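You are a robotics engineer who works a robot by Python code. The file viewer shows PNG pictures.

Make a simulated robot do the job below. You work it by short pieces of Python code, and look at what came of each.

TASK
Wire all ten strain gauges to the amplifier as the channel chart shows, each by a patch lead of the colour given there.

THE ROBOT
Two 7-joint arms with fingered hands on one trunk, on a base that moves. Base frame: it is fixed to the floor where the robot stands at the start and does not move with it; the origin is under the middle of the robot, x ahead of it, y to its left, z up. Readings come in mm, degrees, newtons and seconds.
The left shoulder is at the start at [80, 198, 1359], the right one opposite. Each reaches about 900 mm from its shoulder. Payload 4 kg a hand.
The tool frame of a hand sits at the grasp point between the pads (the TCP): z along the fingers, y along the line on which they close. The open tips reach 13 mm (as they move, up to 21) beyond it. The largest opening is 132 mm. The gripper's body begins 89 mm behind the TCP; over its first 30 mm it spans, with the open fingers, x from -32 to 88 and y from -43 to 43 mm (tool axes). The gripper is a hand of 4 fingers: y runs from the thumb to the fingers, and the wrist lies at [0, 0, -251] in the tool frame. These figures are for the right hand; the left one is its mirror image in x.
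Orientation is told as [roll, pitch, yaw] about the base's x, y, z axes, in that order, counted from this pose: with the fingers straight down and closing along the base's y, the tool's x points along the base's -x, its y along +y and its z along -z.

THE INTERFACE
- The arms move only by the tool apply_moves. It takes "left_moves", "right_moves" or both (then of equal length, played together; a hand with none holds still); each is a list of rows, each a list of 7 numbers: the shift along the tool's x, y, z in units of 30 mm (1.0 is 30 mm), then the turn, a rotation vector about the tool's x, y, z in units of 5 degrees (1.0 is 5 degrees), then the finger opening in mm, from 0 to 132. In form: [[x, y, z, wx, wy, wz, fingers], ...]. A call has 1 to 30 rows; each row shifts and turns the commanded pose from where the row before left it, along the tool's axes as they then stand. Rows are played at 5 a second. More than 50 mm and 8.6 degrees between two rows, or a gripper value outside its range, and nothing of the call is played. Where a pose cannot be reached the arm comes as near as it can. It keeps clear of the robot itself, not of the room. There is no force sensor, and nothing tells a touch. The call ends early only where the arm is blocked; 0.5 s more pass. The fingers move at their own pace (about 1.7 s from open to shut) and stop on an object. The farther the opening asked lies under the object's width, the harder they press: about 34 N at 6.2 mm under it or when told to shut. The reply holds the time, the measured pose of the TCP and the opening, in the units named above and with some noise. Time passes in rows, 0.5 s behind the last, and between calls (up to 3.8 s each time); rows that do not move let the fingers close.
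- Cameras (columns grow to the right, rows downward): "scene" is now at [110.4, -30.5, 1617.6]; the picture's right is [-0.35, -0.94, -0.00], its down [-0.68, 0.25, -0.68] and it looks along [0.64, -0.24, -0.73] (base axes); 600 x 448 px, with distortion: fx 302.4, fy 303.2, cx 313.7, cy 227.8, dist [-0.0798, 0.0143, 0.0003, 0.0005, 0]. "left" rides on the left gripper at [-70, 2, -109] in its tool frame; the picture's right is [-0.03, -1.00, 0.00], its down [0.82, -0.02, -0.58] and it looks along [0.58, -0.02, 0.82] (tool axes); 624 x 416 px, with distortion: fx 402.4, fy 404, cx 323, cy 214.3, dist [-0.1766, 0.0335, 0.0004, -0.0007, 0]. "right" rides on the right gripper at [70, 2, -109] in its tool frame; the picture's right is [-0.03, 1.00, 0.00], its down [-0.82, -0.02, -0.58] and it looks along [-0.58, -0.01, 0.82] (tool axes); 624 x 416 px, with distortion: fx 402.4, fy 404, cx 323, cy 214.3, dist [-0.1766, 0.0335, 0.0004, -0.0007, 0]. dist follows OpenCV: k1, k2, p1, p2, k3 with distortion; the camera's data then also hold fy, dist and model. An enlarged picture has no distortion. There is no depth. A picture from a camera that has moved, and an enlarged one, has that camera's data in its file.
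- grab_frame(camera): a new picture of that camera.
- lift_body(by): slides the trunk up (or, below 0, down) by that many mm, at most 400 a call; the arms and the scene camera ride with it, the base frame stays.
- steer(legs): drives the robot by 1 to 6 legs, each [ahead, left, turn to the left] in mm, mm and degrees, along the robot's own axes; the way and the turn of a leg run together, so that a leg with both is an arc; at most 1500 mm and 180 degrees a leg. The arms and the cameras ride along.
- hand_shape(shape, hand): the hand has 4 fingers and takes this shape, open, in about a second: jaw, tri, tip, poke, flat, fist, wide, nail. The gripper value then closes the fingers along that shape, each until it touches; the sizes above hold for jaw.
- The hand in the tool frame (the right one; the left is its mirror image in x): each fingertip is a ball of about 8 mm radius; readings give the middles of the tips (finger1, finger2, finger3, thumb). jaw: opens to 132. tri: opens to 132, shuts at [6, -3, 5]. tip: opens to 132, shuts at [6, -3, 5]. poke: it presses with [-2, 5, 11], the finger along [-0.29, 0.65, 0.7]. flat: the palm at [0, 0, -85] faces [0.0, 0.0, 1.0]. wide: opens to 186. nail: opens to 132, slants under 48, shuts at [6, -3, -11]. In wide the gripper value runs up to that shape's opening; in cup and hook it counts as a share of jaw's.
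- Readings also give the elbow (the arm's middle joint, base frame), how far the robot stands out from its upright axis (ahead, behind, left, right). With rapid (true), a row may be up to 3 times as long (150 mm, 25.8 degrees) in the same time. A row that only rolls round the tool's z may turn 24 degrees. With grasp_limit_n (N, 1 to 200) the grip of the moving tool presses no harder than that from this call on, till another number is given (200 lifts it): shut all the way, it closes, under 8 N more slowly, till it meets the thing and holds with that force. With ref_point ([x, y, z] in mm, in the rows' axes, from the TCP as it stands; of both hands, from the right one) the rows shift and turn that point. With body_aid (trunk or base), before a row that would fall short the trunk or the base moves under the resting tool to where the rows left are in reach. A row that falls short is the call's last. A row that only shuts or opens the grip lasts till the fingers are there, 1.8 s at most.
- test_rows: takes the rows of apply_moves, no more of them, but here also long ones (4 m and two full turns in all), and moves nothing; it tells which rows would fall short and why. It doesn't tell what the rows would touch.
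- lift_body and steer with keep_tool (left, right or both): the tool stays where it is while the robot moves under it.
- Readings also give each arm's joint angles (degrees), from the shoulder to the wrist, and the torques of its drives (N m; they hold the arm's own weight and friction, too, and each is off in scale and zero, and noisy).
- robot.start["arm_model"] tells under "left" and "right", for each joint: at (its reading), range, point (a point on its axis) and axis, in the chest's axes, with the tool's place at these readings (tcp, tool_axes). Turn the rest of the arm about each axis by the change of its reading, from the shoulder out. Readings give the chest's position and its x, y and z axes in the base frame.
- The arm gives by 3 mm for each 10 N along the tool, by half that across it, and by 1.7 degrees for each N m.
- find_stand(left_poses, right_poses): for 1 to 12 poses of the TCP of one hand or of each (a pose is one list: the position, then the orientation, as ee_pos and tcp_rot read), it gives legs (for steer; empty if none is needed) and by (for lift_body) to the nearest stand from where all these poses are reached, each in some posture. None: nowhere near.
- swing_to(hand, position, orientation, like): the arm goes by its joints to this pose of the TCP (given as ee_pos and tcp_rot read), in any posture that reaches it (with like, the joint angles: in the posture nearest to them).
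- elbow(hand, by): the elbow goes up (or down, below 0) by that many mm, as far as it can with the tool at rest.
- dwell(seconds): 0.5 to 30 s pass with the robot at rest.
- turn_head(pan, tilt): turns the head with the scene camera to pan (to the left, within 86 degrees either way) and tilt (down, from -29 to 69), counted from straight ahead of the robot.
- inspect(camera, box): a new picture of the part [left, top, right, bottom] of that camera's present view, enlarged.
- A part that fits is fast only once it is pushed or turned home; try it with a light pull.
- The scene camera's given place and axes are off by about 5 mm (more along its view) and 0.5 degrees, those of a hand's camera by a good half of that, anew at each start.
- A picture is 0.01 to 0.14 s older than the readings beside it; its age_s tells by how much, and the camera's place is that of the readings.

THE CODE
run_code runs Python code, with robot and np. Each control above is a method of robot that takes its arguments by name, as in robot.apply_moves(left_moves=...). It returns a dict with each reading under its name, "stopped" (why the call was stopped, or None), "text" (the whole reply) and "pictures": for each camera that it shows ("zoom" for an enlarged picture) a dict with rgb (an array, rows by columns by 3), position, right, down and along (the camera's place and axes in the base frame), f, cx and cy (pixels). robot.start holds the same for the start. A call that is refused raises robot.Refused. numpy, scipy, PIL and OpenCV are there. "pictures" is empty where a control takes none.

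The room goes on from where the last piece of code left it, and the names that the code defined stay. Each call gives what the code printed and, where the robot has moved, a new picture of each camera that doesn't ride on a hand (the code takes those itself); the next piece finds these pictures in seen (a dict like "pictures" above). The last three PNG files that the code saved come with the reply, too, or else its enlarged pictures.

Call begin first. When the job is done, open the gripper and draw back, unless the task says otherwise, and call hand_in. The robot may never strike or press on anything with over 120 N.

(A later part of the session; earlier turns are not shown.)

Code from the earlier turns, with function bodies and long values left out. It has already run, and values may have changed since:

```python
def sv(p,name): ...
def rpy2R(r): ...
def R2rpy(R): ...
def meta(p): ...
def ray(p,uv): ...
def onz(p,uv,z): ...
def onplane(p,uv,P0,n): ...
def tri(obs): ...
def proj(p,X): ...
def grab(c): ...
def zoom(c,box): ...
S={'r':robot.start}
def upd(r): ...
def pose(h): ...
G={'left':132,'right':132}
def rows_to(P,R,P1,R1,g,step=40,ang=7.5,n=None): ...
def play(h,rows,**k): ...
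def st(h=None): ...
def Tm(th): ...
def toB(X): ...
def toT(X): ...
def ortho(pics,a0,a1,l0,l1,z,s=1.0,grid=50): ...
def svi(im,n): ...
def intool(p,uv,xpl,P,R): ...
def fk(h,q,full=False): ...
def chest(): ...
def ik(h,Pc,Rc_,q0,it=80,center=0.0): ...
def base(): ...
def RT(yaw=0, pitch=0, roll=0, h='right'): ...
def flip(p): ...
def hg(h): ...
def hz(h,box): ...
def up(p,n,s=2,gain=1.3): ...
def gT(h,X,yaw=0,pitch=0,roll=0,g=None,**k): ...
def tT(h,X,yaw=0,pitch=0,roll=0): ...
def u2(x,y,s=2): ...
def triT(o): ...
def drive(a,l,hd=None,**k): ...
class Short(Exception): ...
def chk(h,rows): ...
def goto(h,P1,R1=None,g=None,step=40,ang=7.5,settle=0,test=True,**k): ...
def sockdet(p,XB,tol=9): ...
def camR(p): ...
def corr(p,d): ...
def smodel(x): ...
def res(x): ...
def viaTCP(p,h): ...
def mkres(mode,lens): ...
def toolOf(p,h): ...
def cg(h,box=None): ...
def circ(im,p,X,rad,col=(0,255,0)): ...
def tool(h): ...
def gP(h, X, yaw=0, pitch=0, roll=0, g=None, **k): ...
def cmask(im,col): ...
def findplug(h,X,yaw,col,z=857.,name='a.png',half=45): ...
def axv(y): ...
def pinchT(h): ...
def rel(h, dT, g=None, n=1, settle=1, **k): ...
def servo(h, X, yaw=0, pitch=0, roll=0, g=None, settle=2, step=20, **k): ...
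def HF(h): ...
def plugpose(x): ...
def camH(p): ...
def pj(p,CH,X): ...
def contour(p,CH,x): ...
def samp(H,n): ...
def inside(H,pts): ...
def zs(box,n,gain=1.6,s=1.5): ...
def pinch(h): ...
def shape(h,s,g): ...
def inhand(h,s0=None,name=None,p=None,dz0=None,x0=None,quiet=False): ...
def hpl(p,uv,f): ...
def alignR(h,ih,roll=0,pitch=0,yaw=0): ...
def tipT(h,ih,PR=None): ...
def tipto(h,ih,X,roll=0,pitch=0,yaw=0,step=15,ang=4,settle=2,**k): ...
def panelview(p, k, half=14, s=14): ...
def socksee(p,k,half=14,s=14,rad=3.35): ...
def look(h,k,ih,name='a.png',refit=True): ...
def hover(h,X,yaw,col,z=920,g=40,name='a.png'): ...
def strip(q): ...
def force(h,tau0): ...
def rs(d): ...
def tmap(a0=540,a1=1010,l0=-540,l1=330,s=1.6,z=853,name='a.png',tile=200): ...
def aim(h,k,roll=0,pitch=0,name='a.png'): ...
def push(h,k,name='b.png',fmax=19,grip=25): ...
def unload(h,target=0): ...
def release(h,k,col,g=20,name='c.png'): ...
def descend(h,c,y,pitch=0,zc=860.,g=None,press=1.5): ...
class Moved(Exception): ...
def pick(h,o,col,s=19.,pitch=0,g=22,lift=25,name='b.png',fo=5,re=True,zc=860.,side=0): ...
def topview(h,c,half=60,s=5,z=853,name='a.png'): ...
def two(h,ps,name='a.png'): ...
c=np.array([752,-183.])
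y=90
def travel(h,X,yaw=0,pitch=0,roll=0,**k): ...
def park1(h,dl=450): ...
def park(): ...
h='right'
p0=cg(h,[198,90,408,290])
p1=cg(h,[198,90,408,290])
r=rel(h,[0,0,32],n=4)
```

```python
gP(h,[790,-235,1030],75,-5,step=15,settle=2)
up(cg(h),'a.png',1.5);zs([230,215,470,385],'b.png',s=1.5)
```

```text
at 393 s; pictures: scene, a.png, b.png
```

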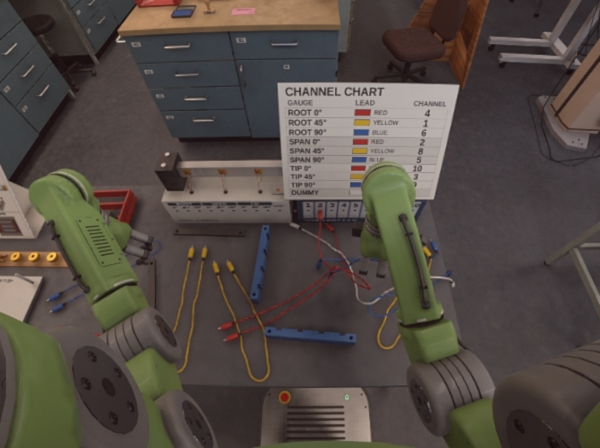

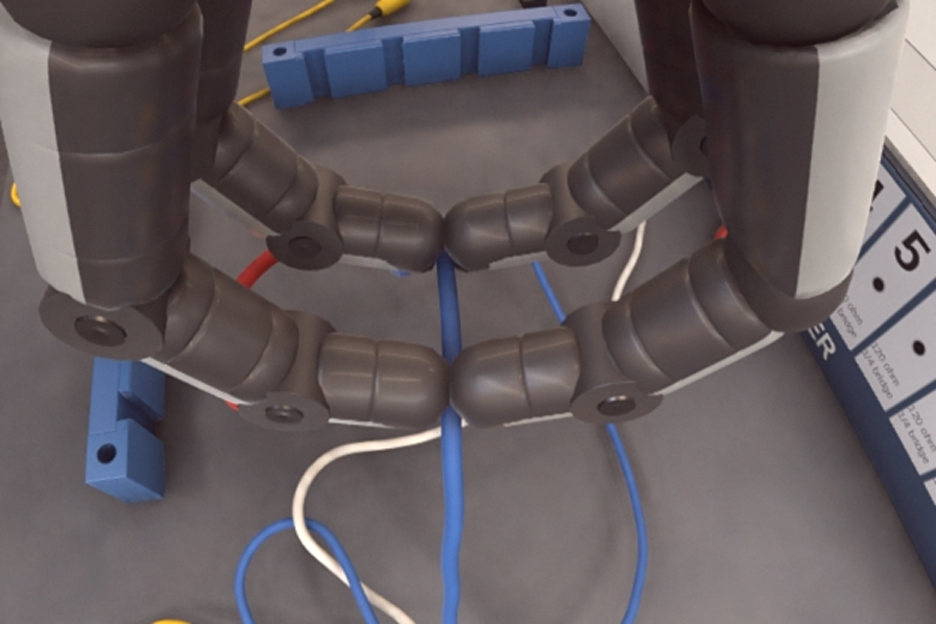

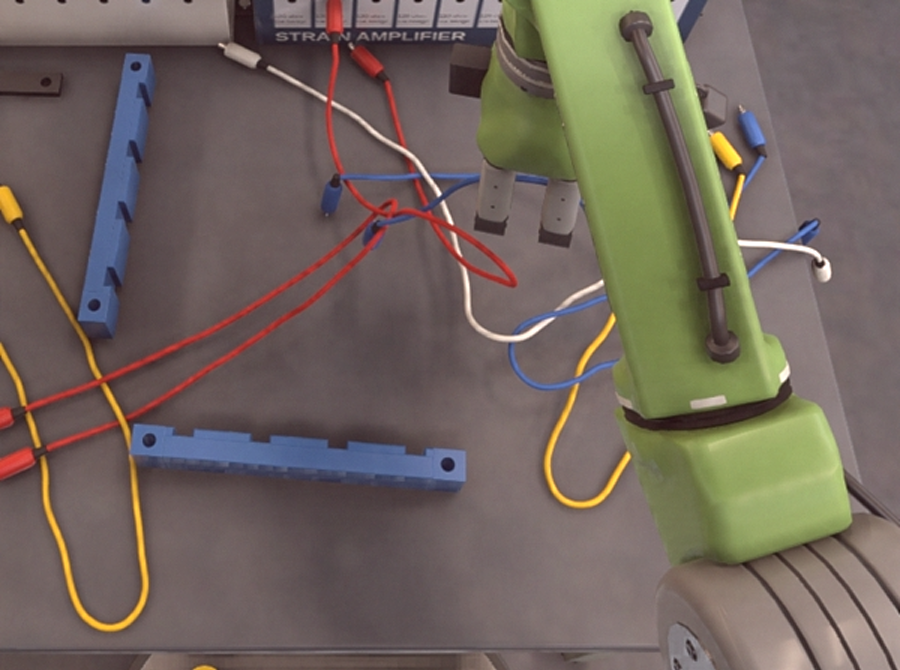

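```python
gP(h,[790,-235,1020],75,-45,step=15,ang=5,settle=2)
up(cg(h),'a.png',1.5);zs([230,215,470,385],'b.png',s=1.5)
```

```text
at 396 s; pictures: scene, a.png, b.png
```

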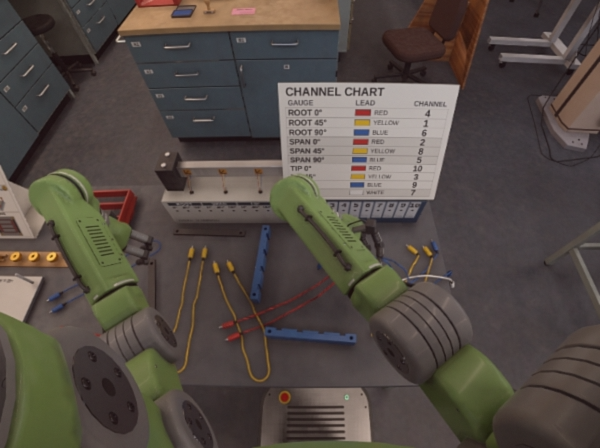

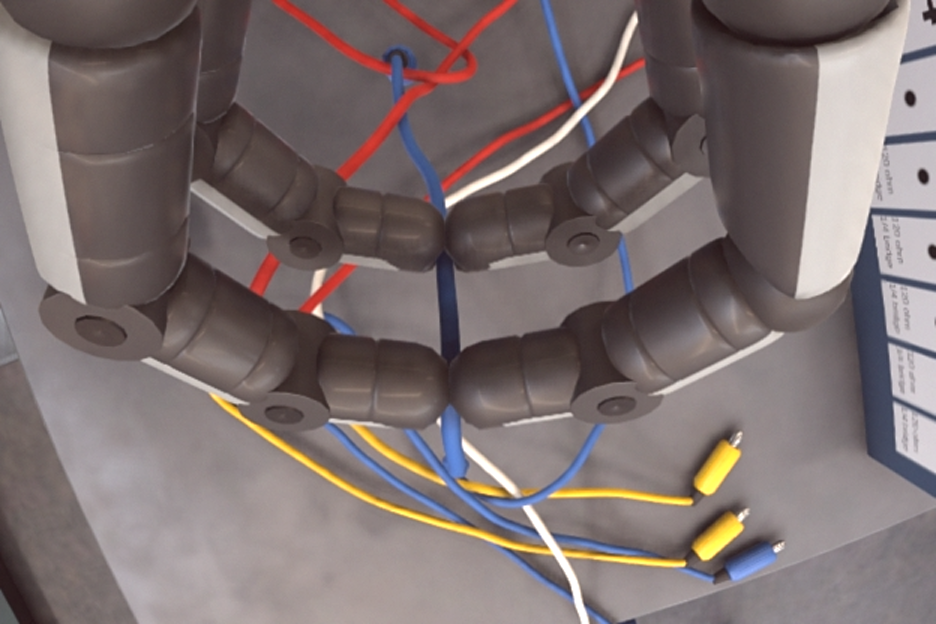

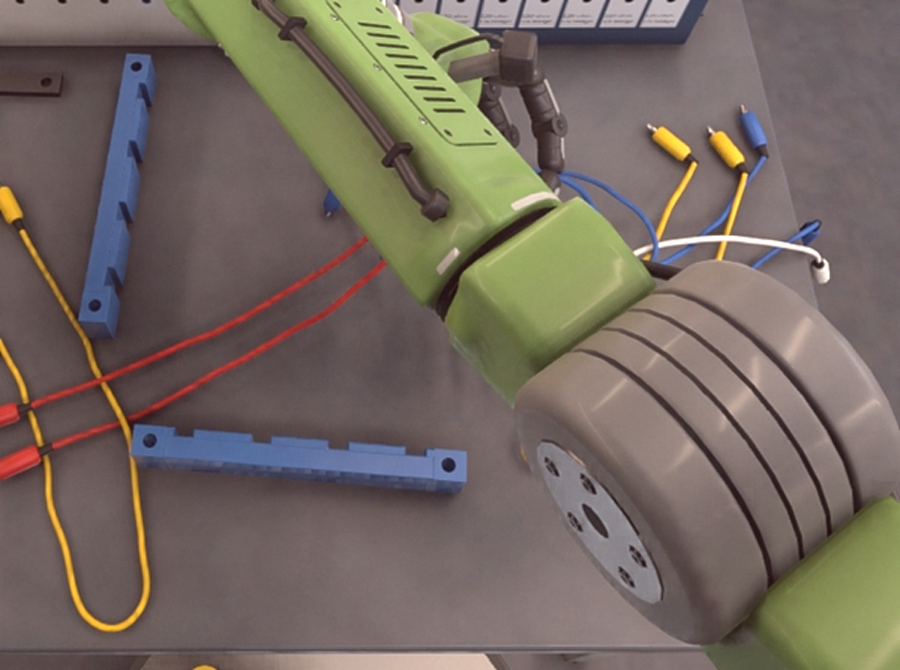

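```python
gP(h,[790,-330,1030],70,-45,step=15,ang=5,settle=2)
up(cg(h),'a.png',1.5);zs([230,215,470,385],'b.png',s=1.5)
```

```text
Traceback (most recent call last):
  File "code68", line 2, in <module>
    gP(h,[790,-330,1030],70,-45,step=15,ang=5,settle=2)
    ~~^^^^^^^^^^^^^^^^^^^^^^^^^^^^^^^^^^^^^^^^^^^^^^^^^
  File "code26", line 9, in gP
    R=RT(yaw,pitch,roll,h);return goto(h,toB(X)-R@pinch(h),R,g,**k)
                                  ~~~~^^^^^^^^^^^^^^^^^^^^^^^^^^^^^
  File "code21", line 15, in goto
    if test:chk(h,rows)
            ~~~^^^^^^^^
  File "code21", line 9, in chk
    if 'every row is in reach' not in t: raise Short(t)
                                         ^^^^^^^^^^^^^^
Short: right hand would fall short: row 1, 3 (row 1: joint 3, 6 at its end (1 is at the shoulder); short by 7.0 mm and 0.0 degrees; no clear posture reaches the last pose from here; it does with the base 71.0 mm ahead and 71.0 to the left; it does with the tool turned by [-7.0, -8.0, 11.0] degrees about the base axes; with body_aid the robot looks for a place from which the rows are in reach)
right fingertips at the last pose, as now bent (base frame): [[596.0, -610.0, 1054.0], [612.0, -589.0, 1029.0], [623.0, -600.0, 1029.0], [607.0, -619.0, 1055.0]]
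at 398 s; pictures: scene
```

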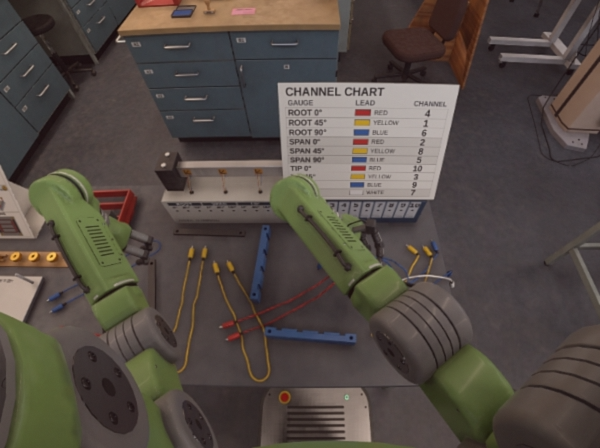

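```python
gP(h,[810,-270,1015],70,-25,step=15,ang=5)
gP(h,[830,-350,1010],60,-18,step=15,ang=5,settle=2)
up(cg(h),'a.png',1.5);zs([230,215,470,385],'b.png',s=1.5)
```

```text
at 402 s; pictures: scene, a.png, b.png
```

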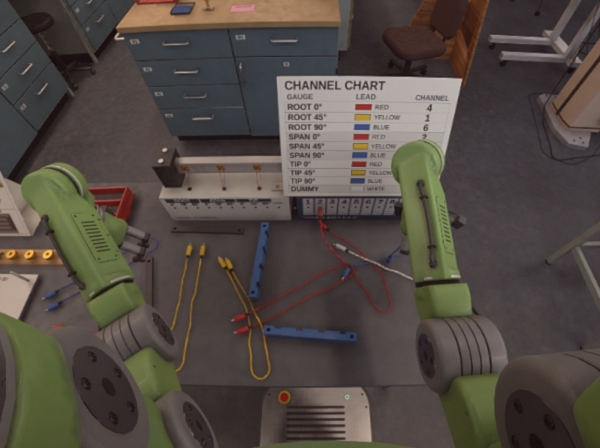

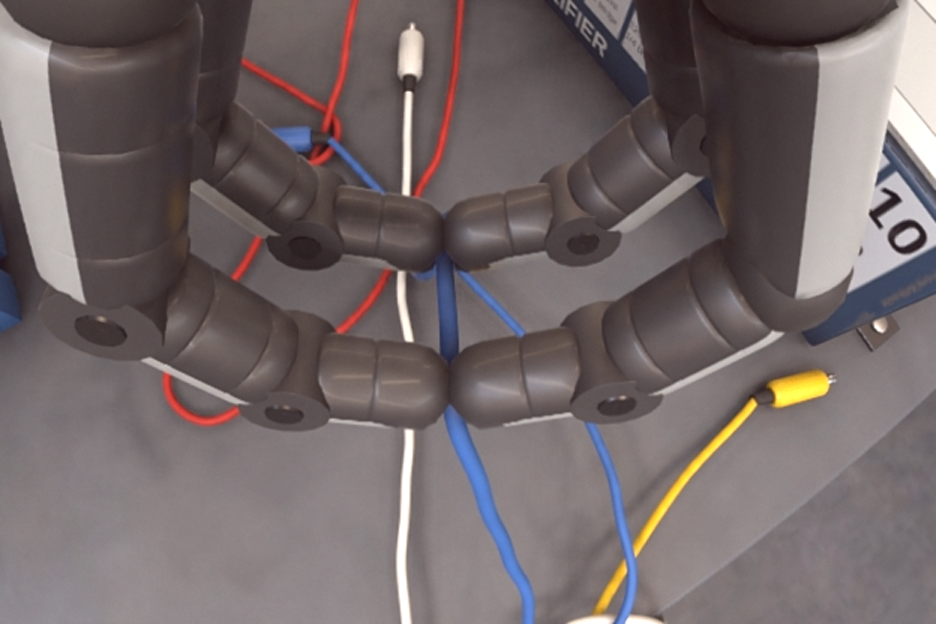

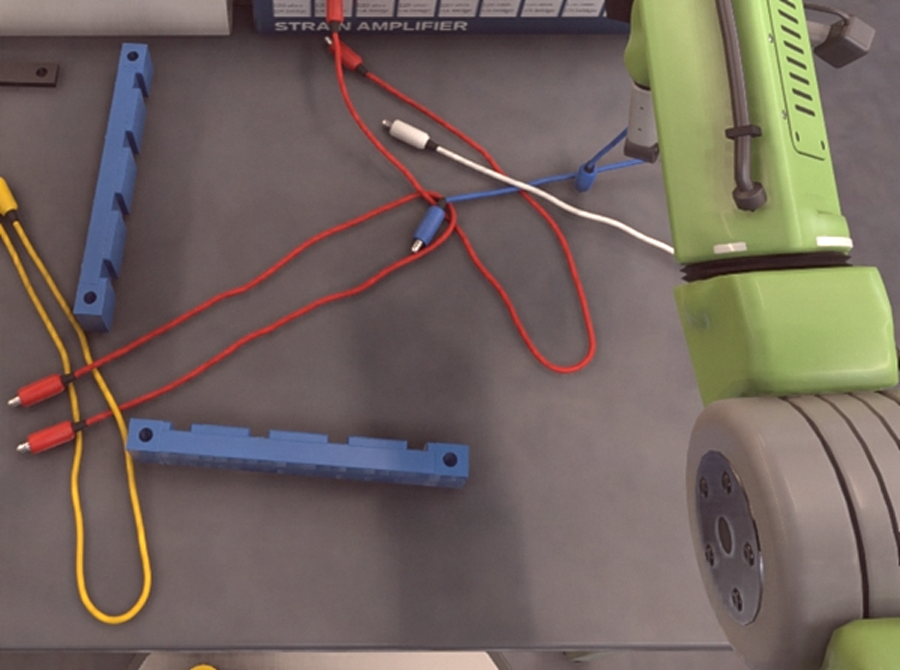

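```python
zs([380,200,560,400],'a.png',s=1.5)
print(pinchT(h)[0])
```

```text
[ 830.77 -348.4  1009.75]
at 406 s; pictures: a.png
```

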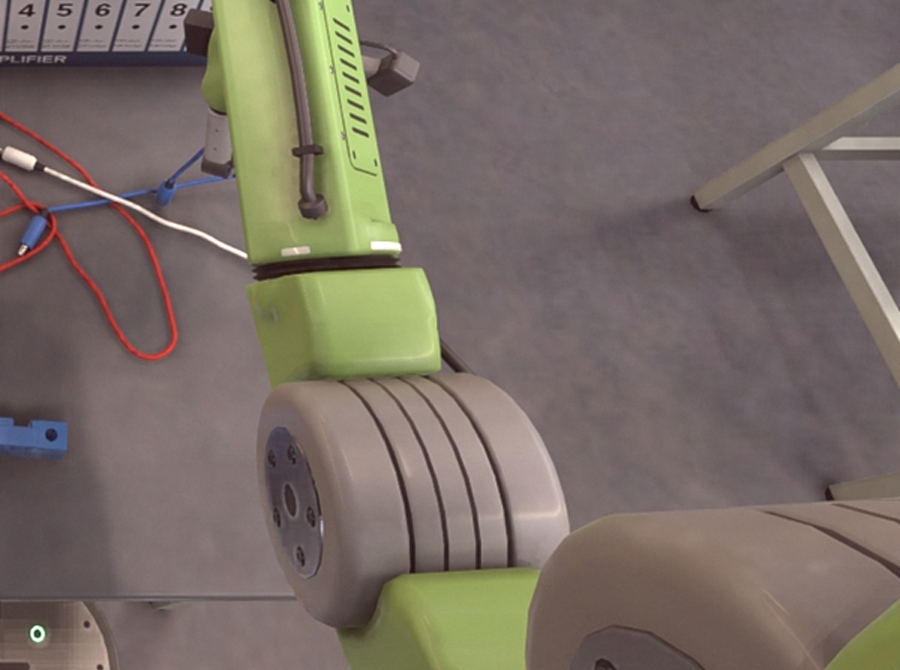

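```python
p0=cg(h)
gP(h,[830,-200,1030],70,-10,step=15,ang=5,settle=0)
p1=cg(h)
two(h,[p0,p1]);zs([360,200,540,400],'b.png',s=1.5)
```

```text
at 414 s; pictures: scene, a.png, b.png
```

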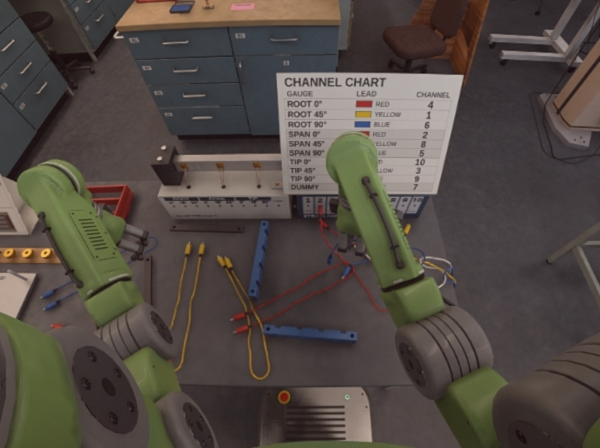

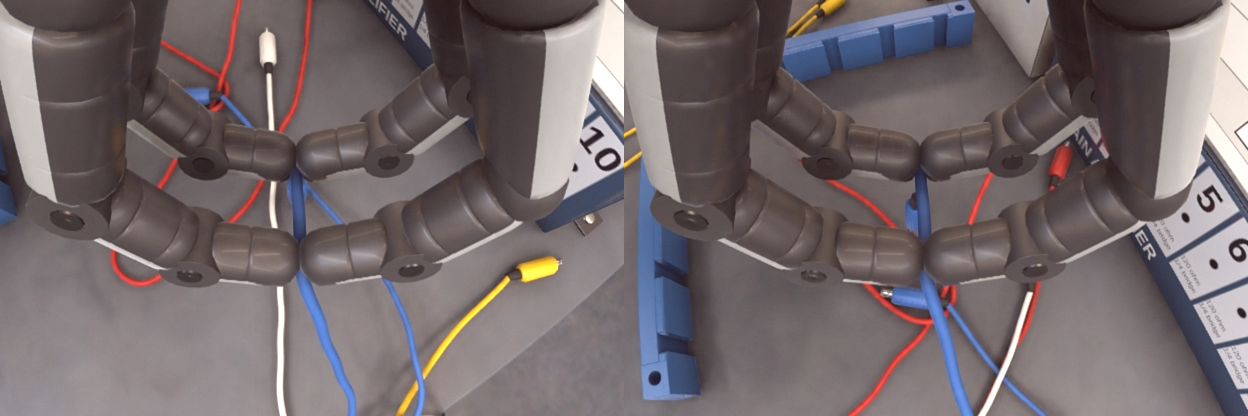

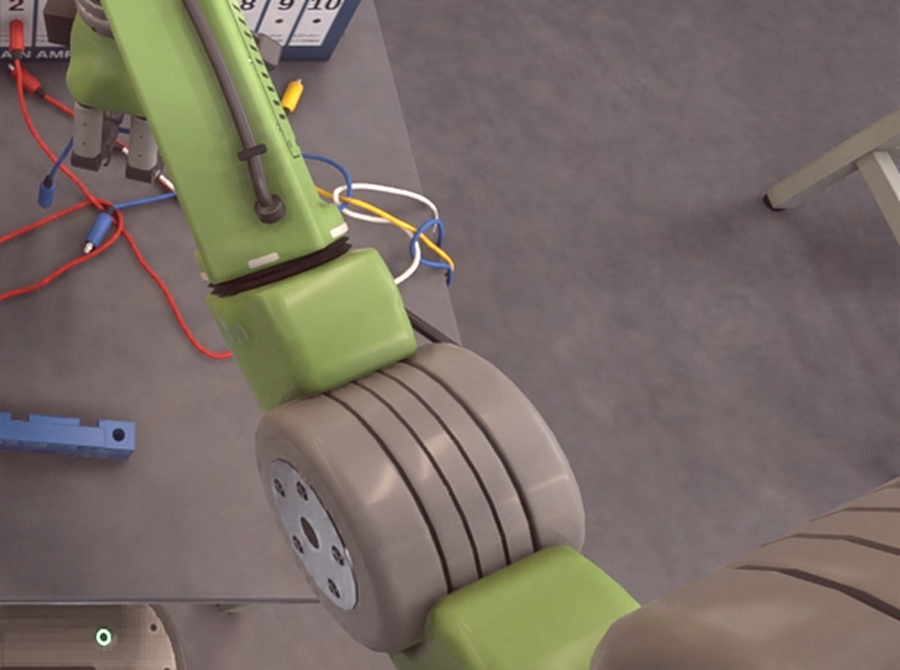

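```python
zs([405,235,470,305],'a.png',s=2)
st()
```

```text
left [873.4, 16.1, 993.8] [-0.2, 0.3, 159.0] g 40.4 q [36.9, -11.6, 68.3, 55.5, 121.4, 146.1, -5.1] elb [582.3, -62.7, 1165.4]
right [690.5, -498.3, 1022.1] [0.3, 9.6, 48.9] g 0.3 q [-21.0, -25.6, 91.2, 43.9, 58.8, -155.5, -75.7] elb [414.9, -467.0, 1203.5]
t 413.1 base [318.2, -252.2, -21.2] chest [319.4, -252.2, 1391.1]
at 418 s; pictures: a.png
```

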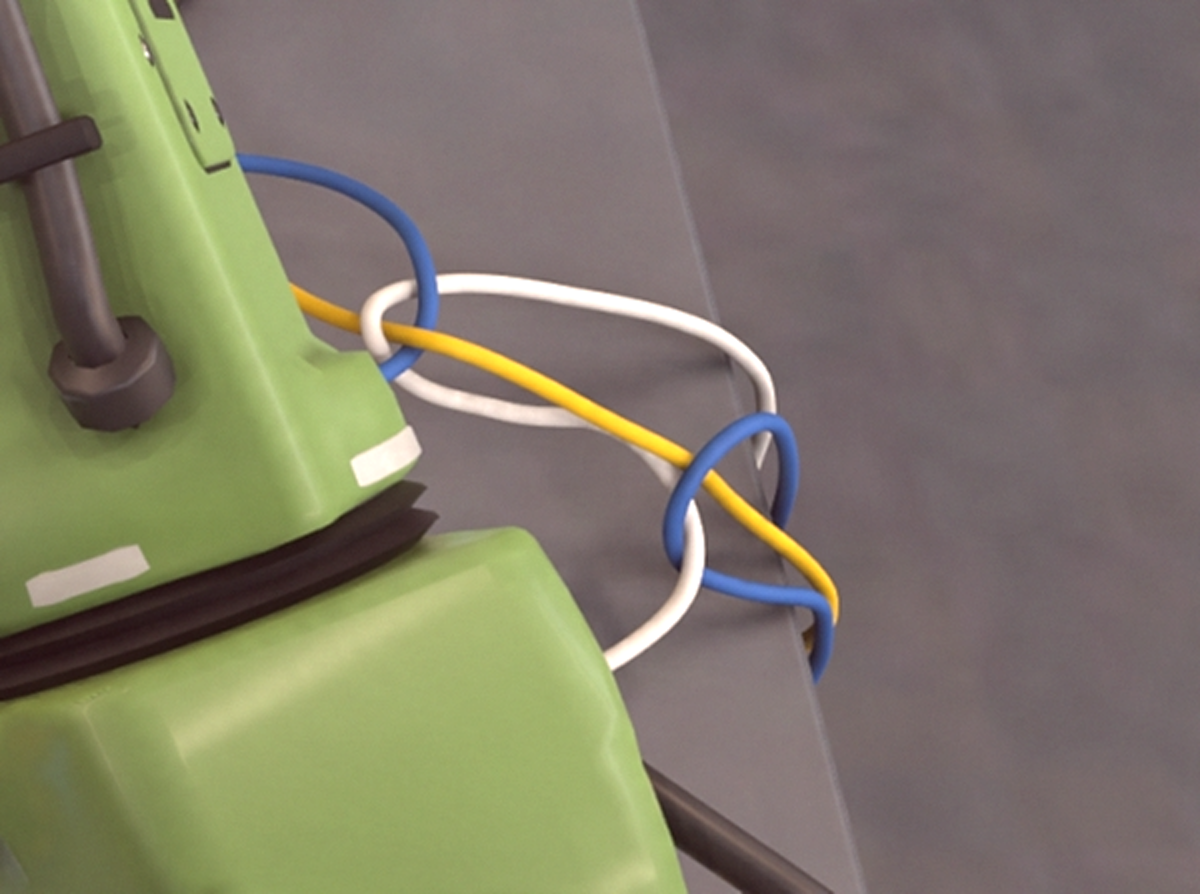

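```python
gP(h,[828,-135,950],65,-5,step=20)
gP(h,[828,-118,905],62,-5,step=15)
gP(h,[818,-140,872],62,-5,step=12)
rel(h,[0,0,0],g=16,settle=2)
rel(h,[0,0,90],n=3,settle=0,g=40)
p0=cg(h)
travel(h,[800,-350,985],20,0)
gP(h,[790,-470,940],0,0,g=44,settle=1)
p=topview(h,[780,-470],80,4,z=860);two(h,[p0],'b.png')
```

```text
STOPPED: stopped in row 1 (right hand): the arm was blocked (arm near the robot's body); the commanded pose is now the measured one
at 432 s; pictures: scene, a.png, b.png
```

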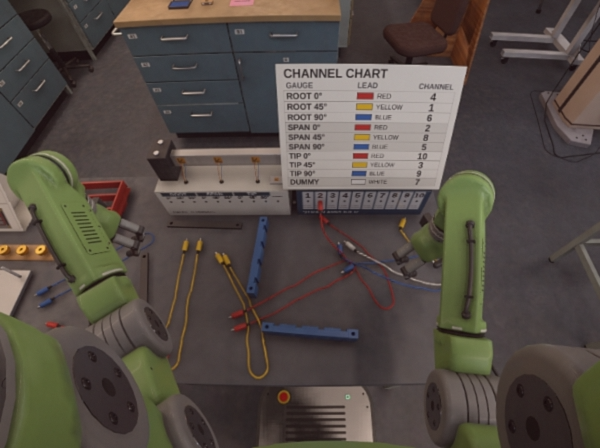

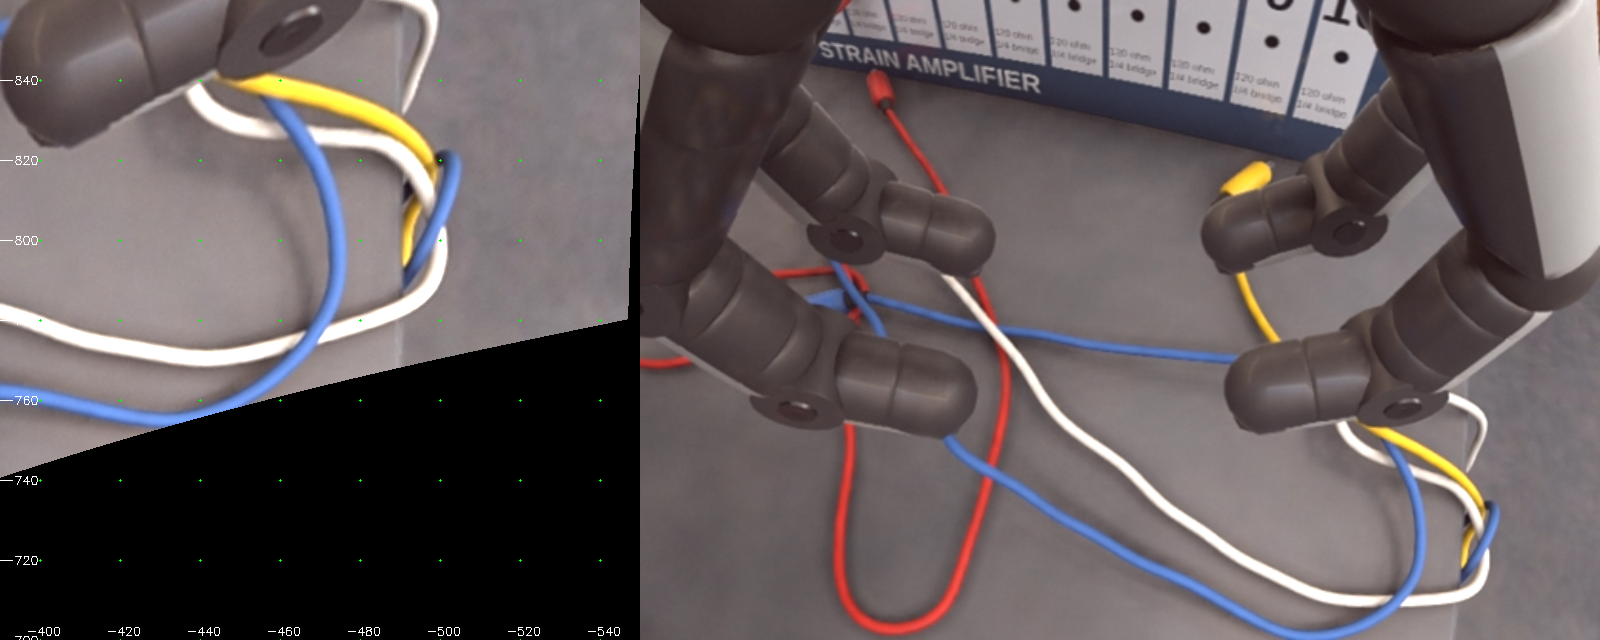

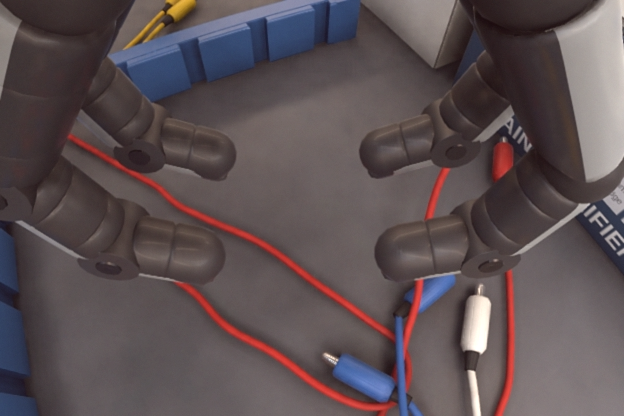

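```python
pA=p
st('right')
gP(h,[860,-380,965],10,0)
gP(h,[825,-505,915],0,0,g=47,settle=1)
pB=cg(h);c=proj(pB,toB([805,-497,850]))[0];print(c)
c=np.clip(c,[105,70],[519,346]);zB=cg(h,[c[0]-105,c[1]-70,c[0]+105,c[1]+70])
up(pB,'a.png');up(zB,'b.png',2)
```

```text
right [595.8, -615.8, 970.4] [0.2, 0.1, -1.1] g 42.4 q [7.5, -43.8, 83.3, 72.5, 59.2, -146.5, -58.7] elb [336.1, -474.2, 1142.0]
t 431.6 base [318.2, -252.2, -21.2] chest [319.3, -251.5, 1370.2]
[278.54 289.7 ]
at 438 s; pictures: scene, a.png, b.png
```

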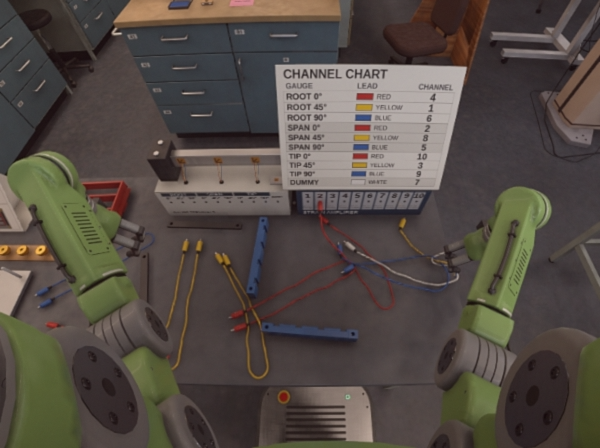

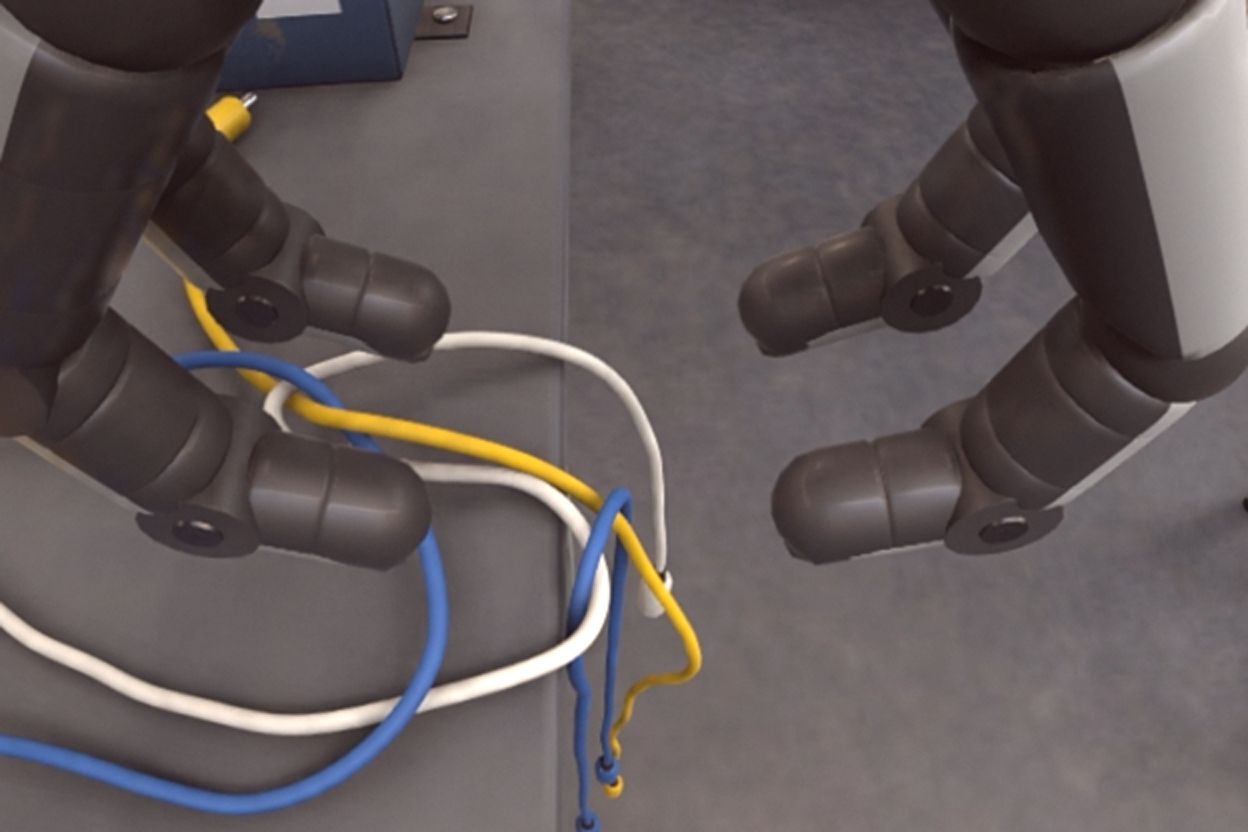

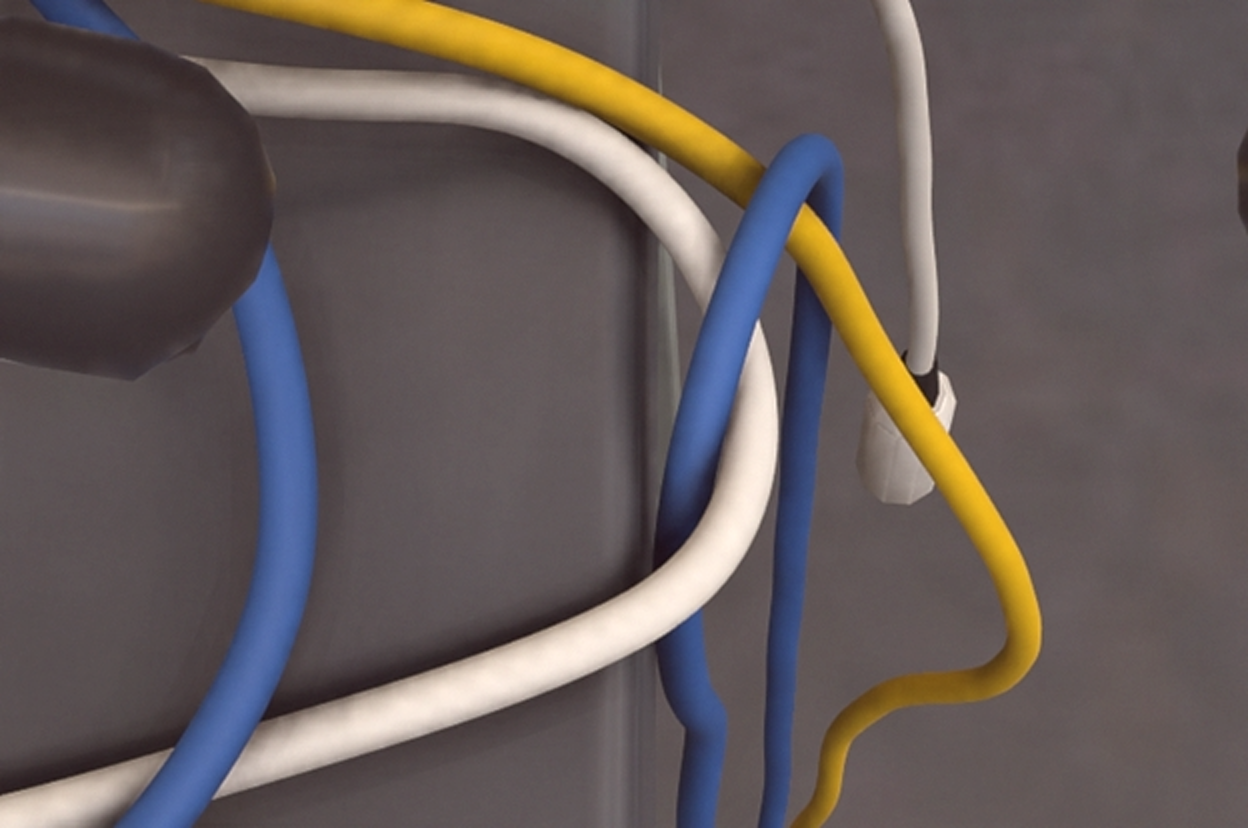

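```python
k_=640/416
print('apex',triT([(pA,((1492-640)/k_,504/k_)),(zB,u2(815,143))]))
print('cross',triT([(pA,((1485-640)/k_,540/k_)),(zB,u2(730,310))]))
print('edge',toT(onz(zB,u2(645,400),850)))
gP(h,[850,-530,900],0,0,settle=1)
pC=cg(h);up(pC,'a.png')
print(proj(pC,tri([(pA,((1492-640)/k_,504/k_)),(zB,u2(815,143))])[0])*2)
```

```text
apex (array([ 830.23, -511.67,  842.99]), [0.57, 0.57])
cross (array([ 810.4 , -504.3 ,  852.01]), [0.79, 0.79])
edge [ 804.93 -497.83  850.  ]
[[518.83 561.82]]
at 439 s; pictures: scene, a.png
```

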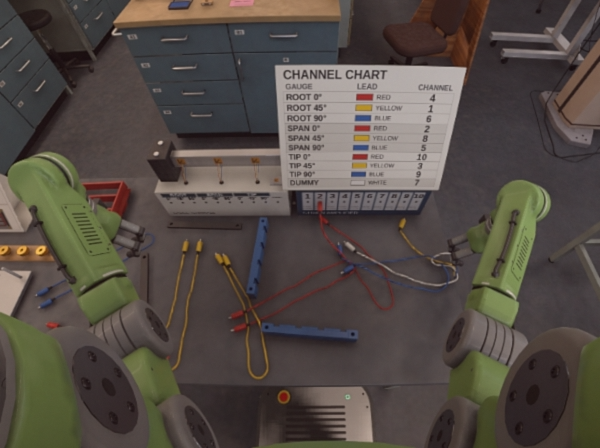

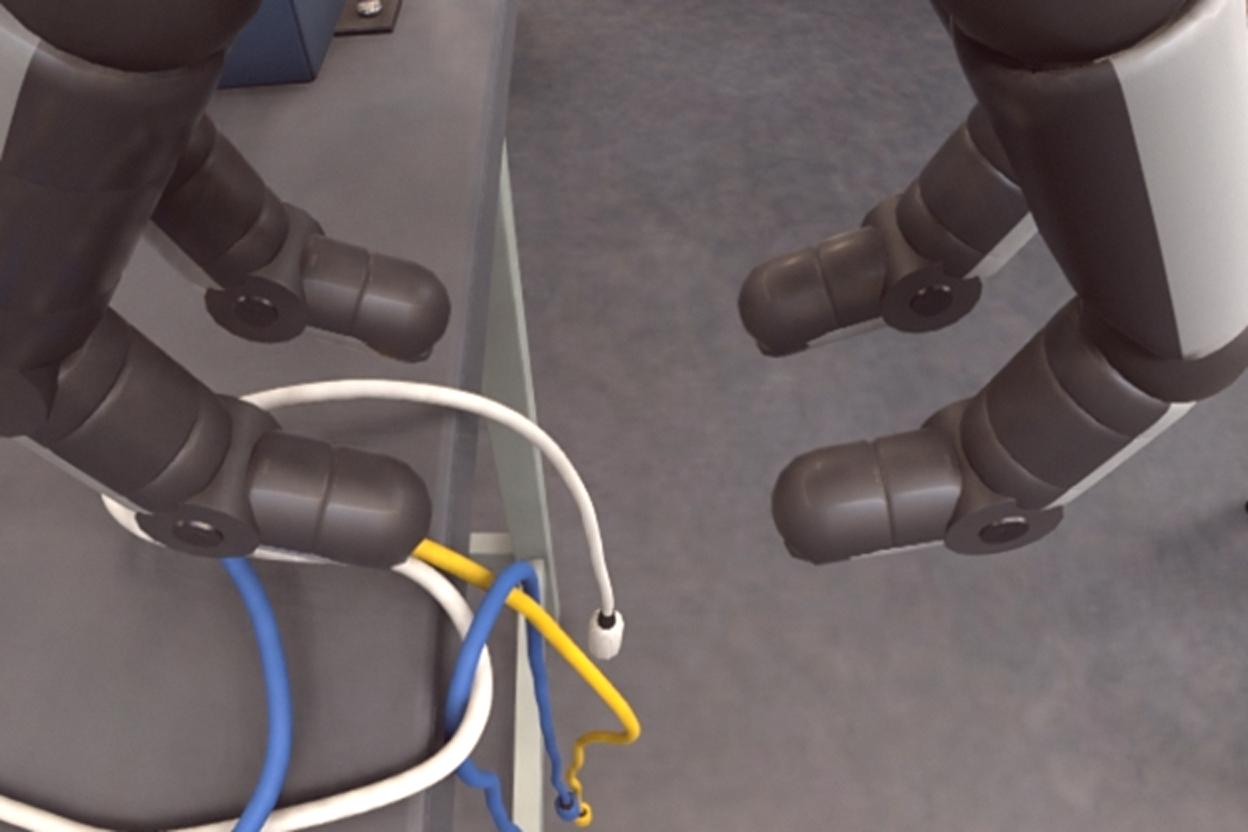

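```python
servo(h,[809,-508.5,885],0,0,15,g=18,settle=2)
servo(h,[809,-508.5,868],0,0,15,settle=1);p0=cg(h,[198,90,408,290])
servo(h,[809,-508.5,857],0,0,15,settle=1);print(pinchT(h)[0])
p1=cg(h,[198,90,408,290])
r=rel(h,[0,0,0],g=0,settle=4,grasp_limit_n=2);print(r[h+'_fingertips'])
p2=cg(h,[198,90,408,290])
r=rel(h,[0,3,24],n=3);print(r[h+'_fingertips'])
two(h,[p0,p1]);two(h,[p2,cg(h,[198,90,408,290])],'b.png');up(cg(h),'c.png',1.5)
```

```text
[ 808.95 -509.13  857.36]
[[19.0, 5.0, -9.0], [-18.0, 7.9, -9.4], [-18.1, -7.4, -9.3], [18.7, -7.0, -9.9]]
[[19.0, 5.0, -9.0], [-18.0, 7.9, -9.4], [-18.4, -6.3, -9.1], [18.7, -7.0, -9.9]]
at 446 s; pictures: scene, a.png, b.png, c.png
```

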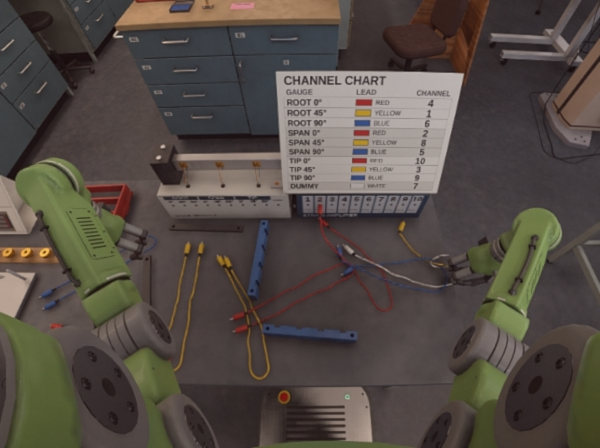

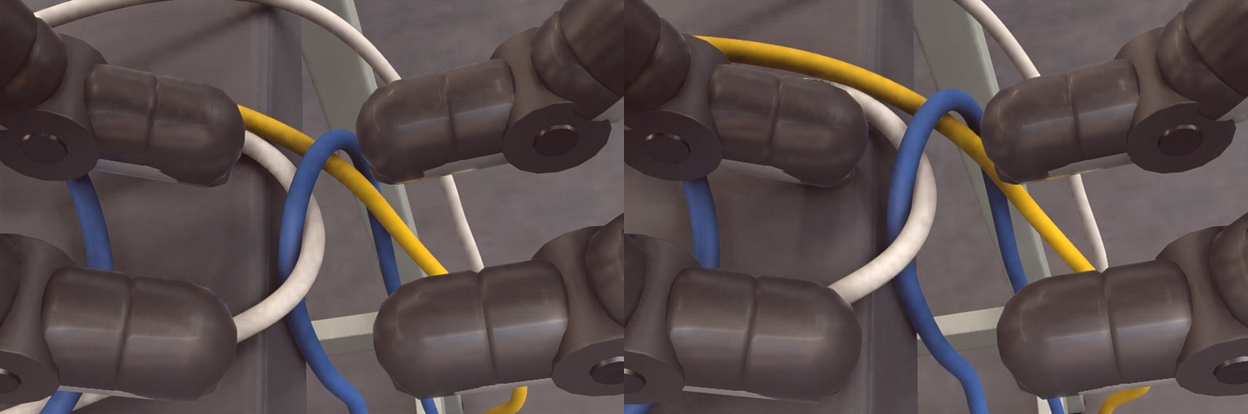

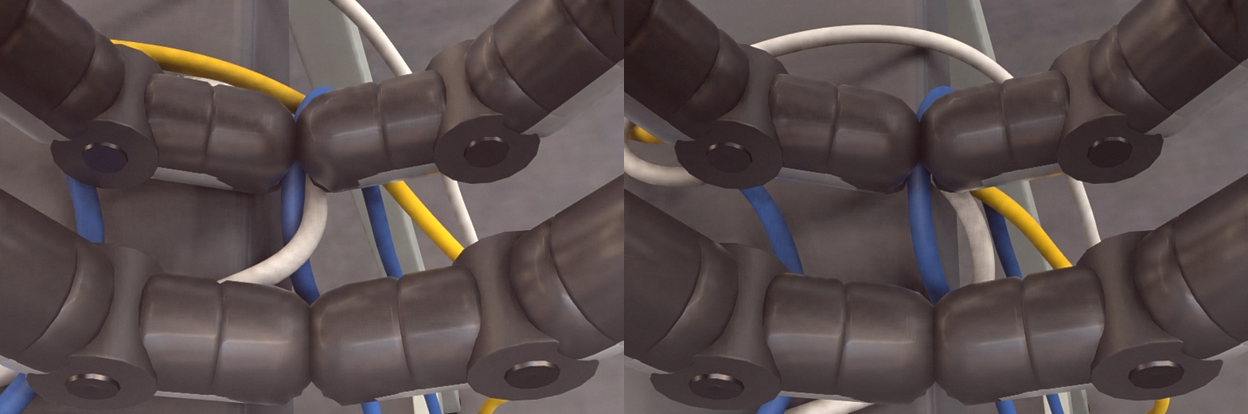

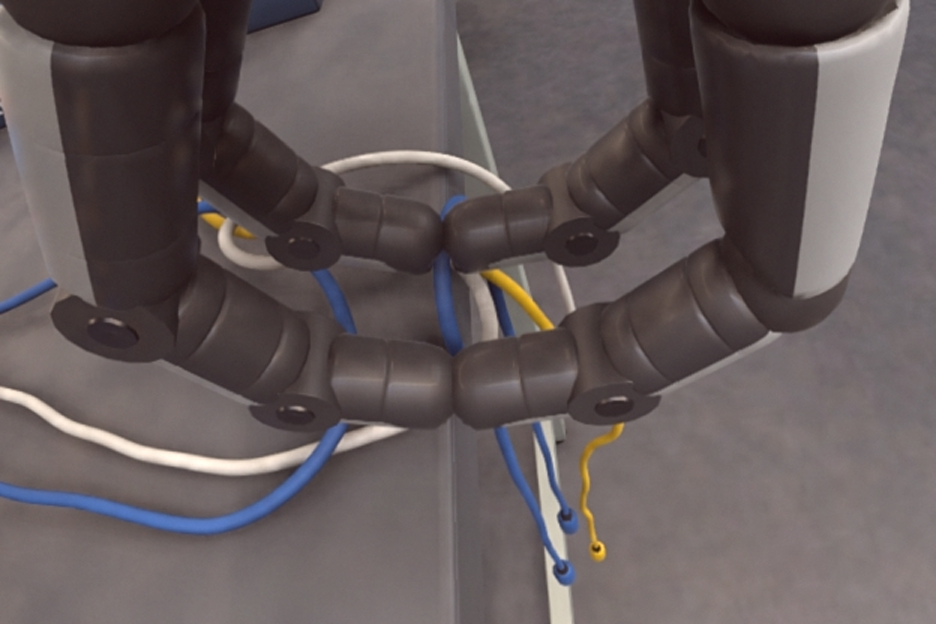

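```python
gP(h,[830,-505,960],0,0,15,step=20)
print(S['r']['trunk travel left (down, up)'])
upd(robot.lift_body(by=float(S['r']['trunk travel left (down, up)'][1])-3))
X=pinchT(h)[0];print(X);st(h)
P,R=pose(h)
for X1,y,p_,ro in [([860,-505,1120],0,0,15),([870,-505,1200],0,20,20),([880,-500,1290],0,35,20),([880,-500,1290],0,50,0),([880,-500,1290],0,10,50),([880,-500,1290],20,40,30),([860,-350,1290],20,40,30)]:
    R1=RT(y,p_,ro,h);t=robot.test_rows(right_moves=rows_to(P,R,toB(X1)-R1@pinch(h),R1,0))['text'];print(X1,y,p_,ro,t[:170].split('\n')[0])
up(cg(h),'a.png',1.5)
```

```text
[-796.0, 44.0]
[ 831.82 -505.92  999.44]
right [578.1, -762.1, 990.3] [15.0, 0.2, -21.3] g 0.0 q [35.6, -16.4, 79.4, 36.0, 64.7, -137.2, -70.9] elb [383.5, -563.2, 1219.2]
t 451.3 base [318.1, -252.2, -21.2] chest [319.0, -253.1, 1425.7]
[860, -505, 1120] 0 0 15 every row is in reach
[870, -505, 1200] 0 20 20 every row is in reach
[880, -500, 1290] 0 35 20 every row is in reach
[880, -500, 1290] 0 50 0 every row is in reach
[880, -500, 1290] 0 10 50 right hand would fall short: row 4, 5, 6, 7, 8 (row 4: joint 3, 6 at its end (1 is at the shoulder); short by 7.0 mm and 1.0 degrees; no clear posture reaches the last po
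[880, -500, 1290] 20 40 30 right hand would fall short: row 6, 7, 8 (row 6: joint 3, 6 at its end (1 is at the shoulder); short by 25.0 mm and 4.0 degrees; no clear posture reaches the last pose fr
[860, -350, 1290] 20 40 30 right hand would fall short: row 6, 7, 8 (row 6: joint 3, 6 at its end (1 is at the shoulder); short by 23.0 mm and 3.0 degrees; no clear posture reaches the last pose fr
at 451 s; pictures: scene, a.png
```

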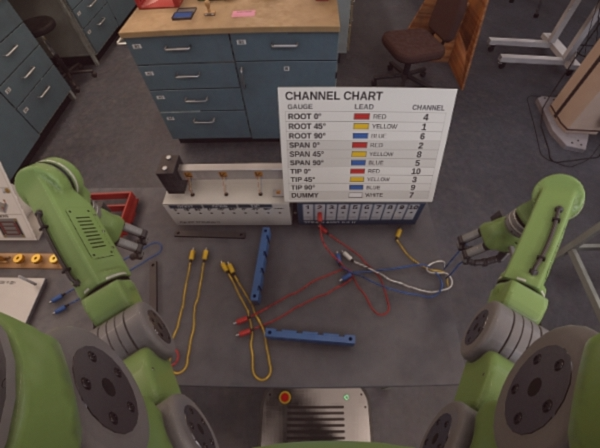

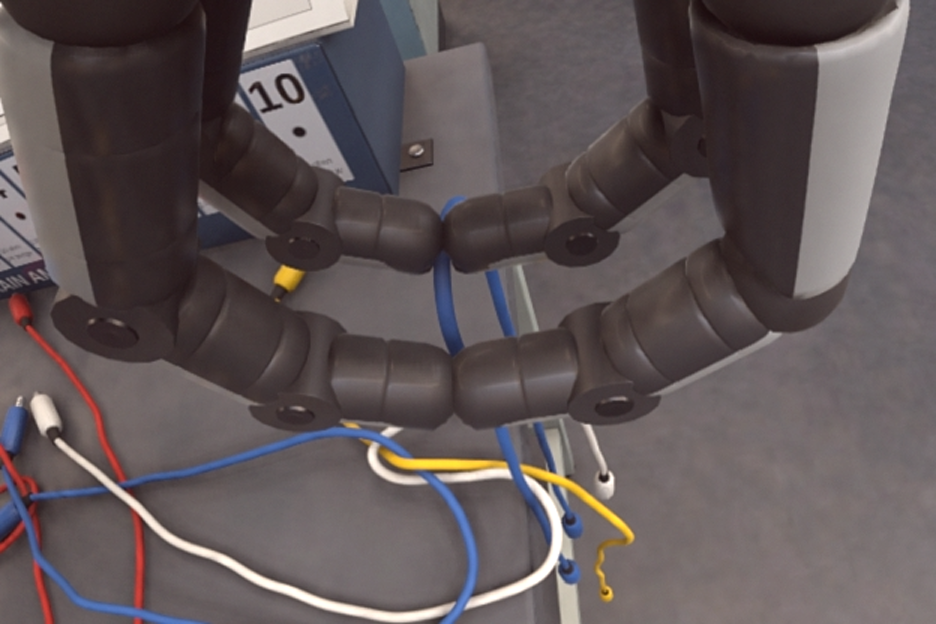

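```python
gP(h,[840,-510,1110],0,15,10,step=20)
gP(h,[850,-510,1210],0,35,5,step=15,ang=4);z1_=zs([380,150,540,330],'a.png',s=1.3)
gP(h,[860,-508,1300],0,50,0,step=12,ang=4,settle=2);z2_=zs([380,120,560,330],'b.png',s=1.3)
up(cg(h),'c.png',1.2)
```

```text
at 460 s; pictures: scene, a.png, b.png, c.png
```

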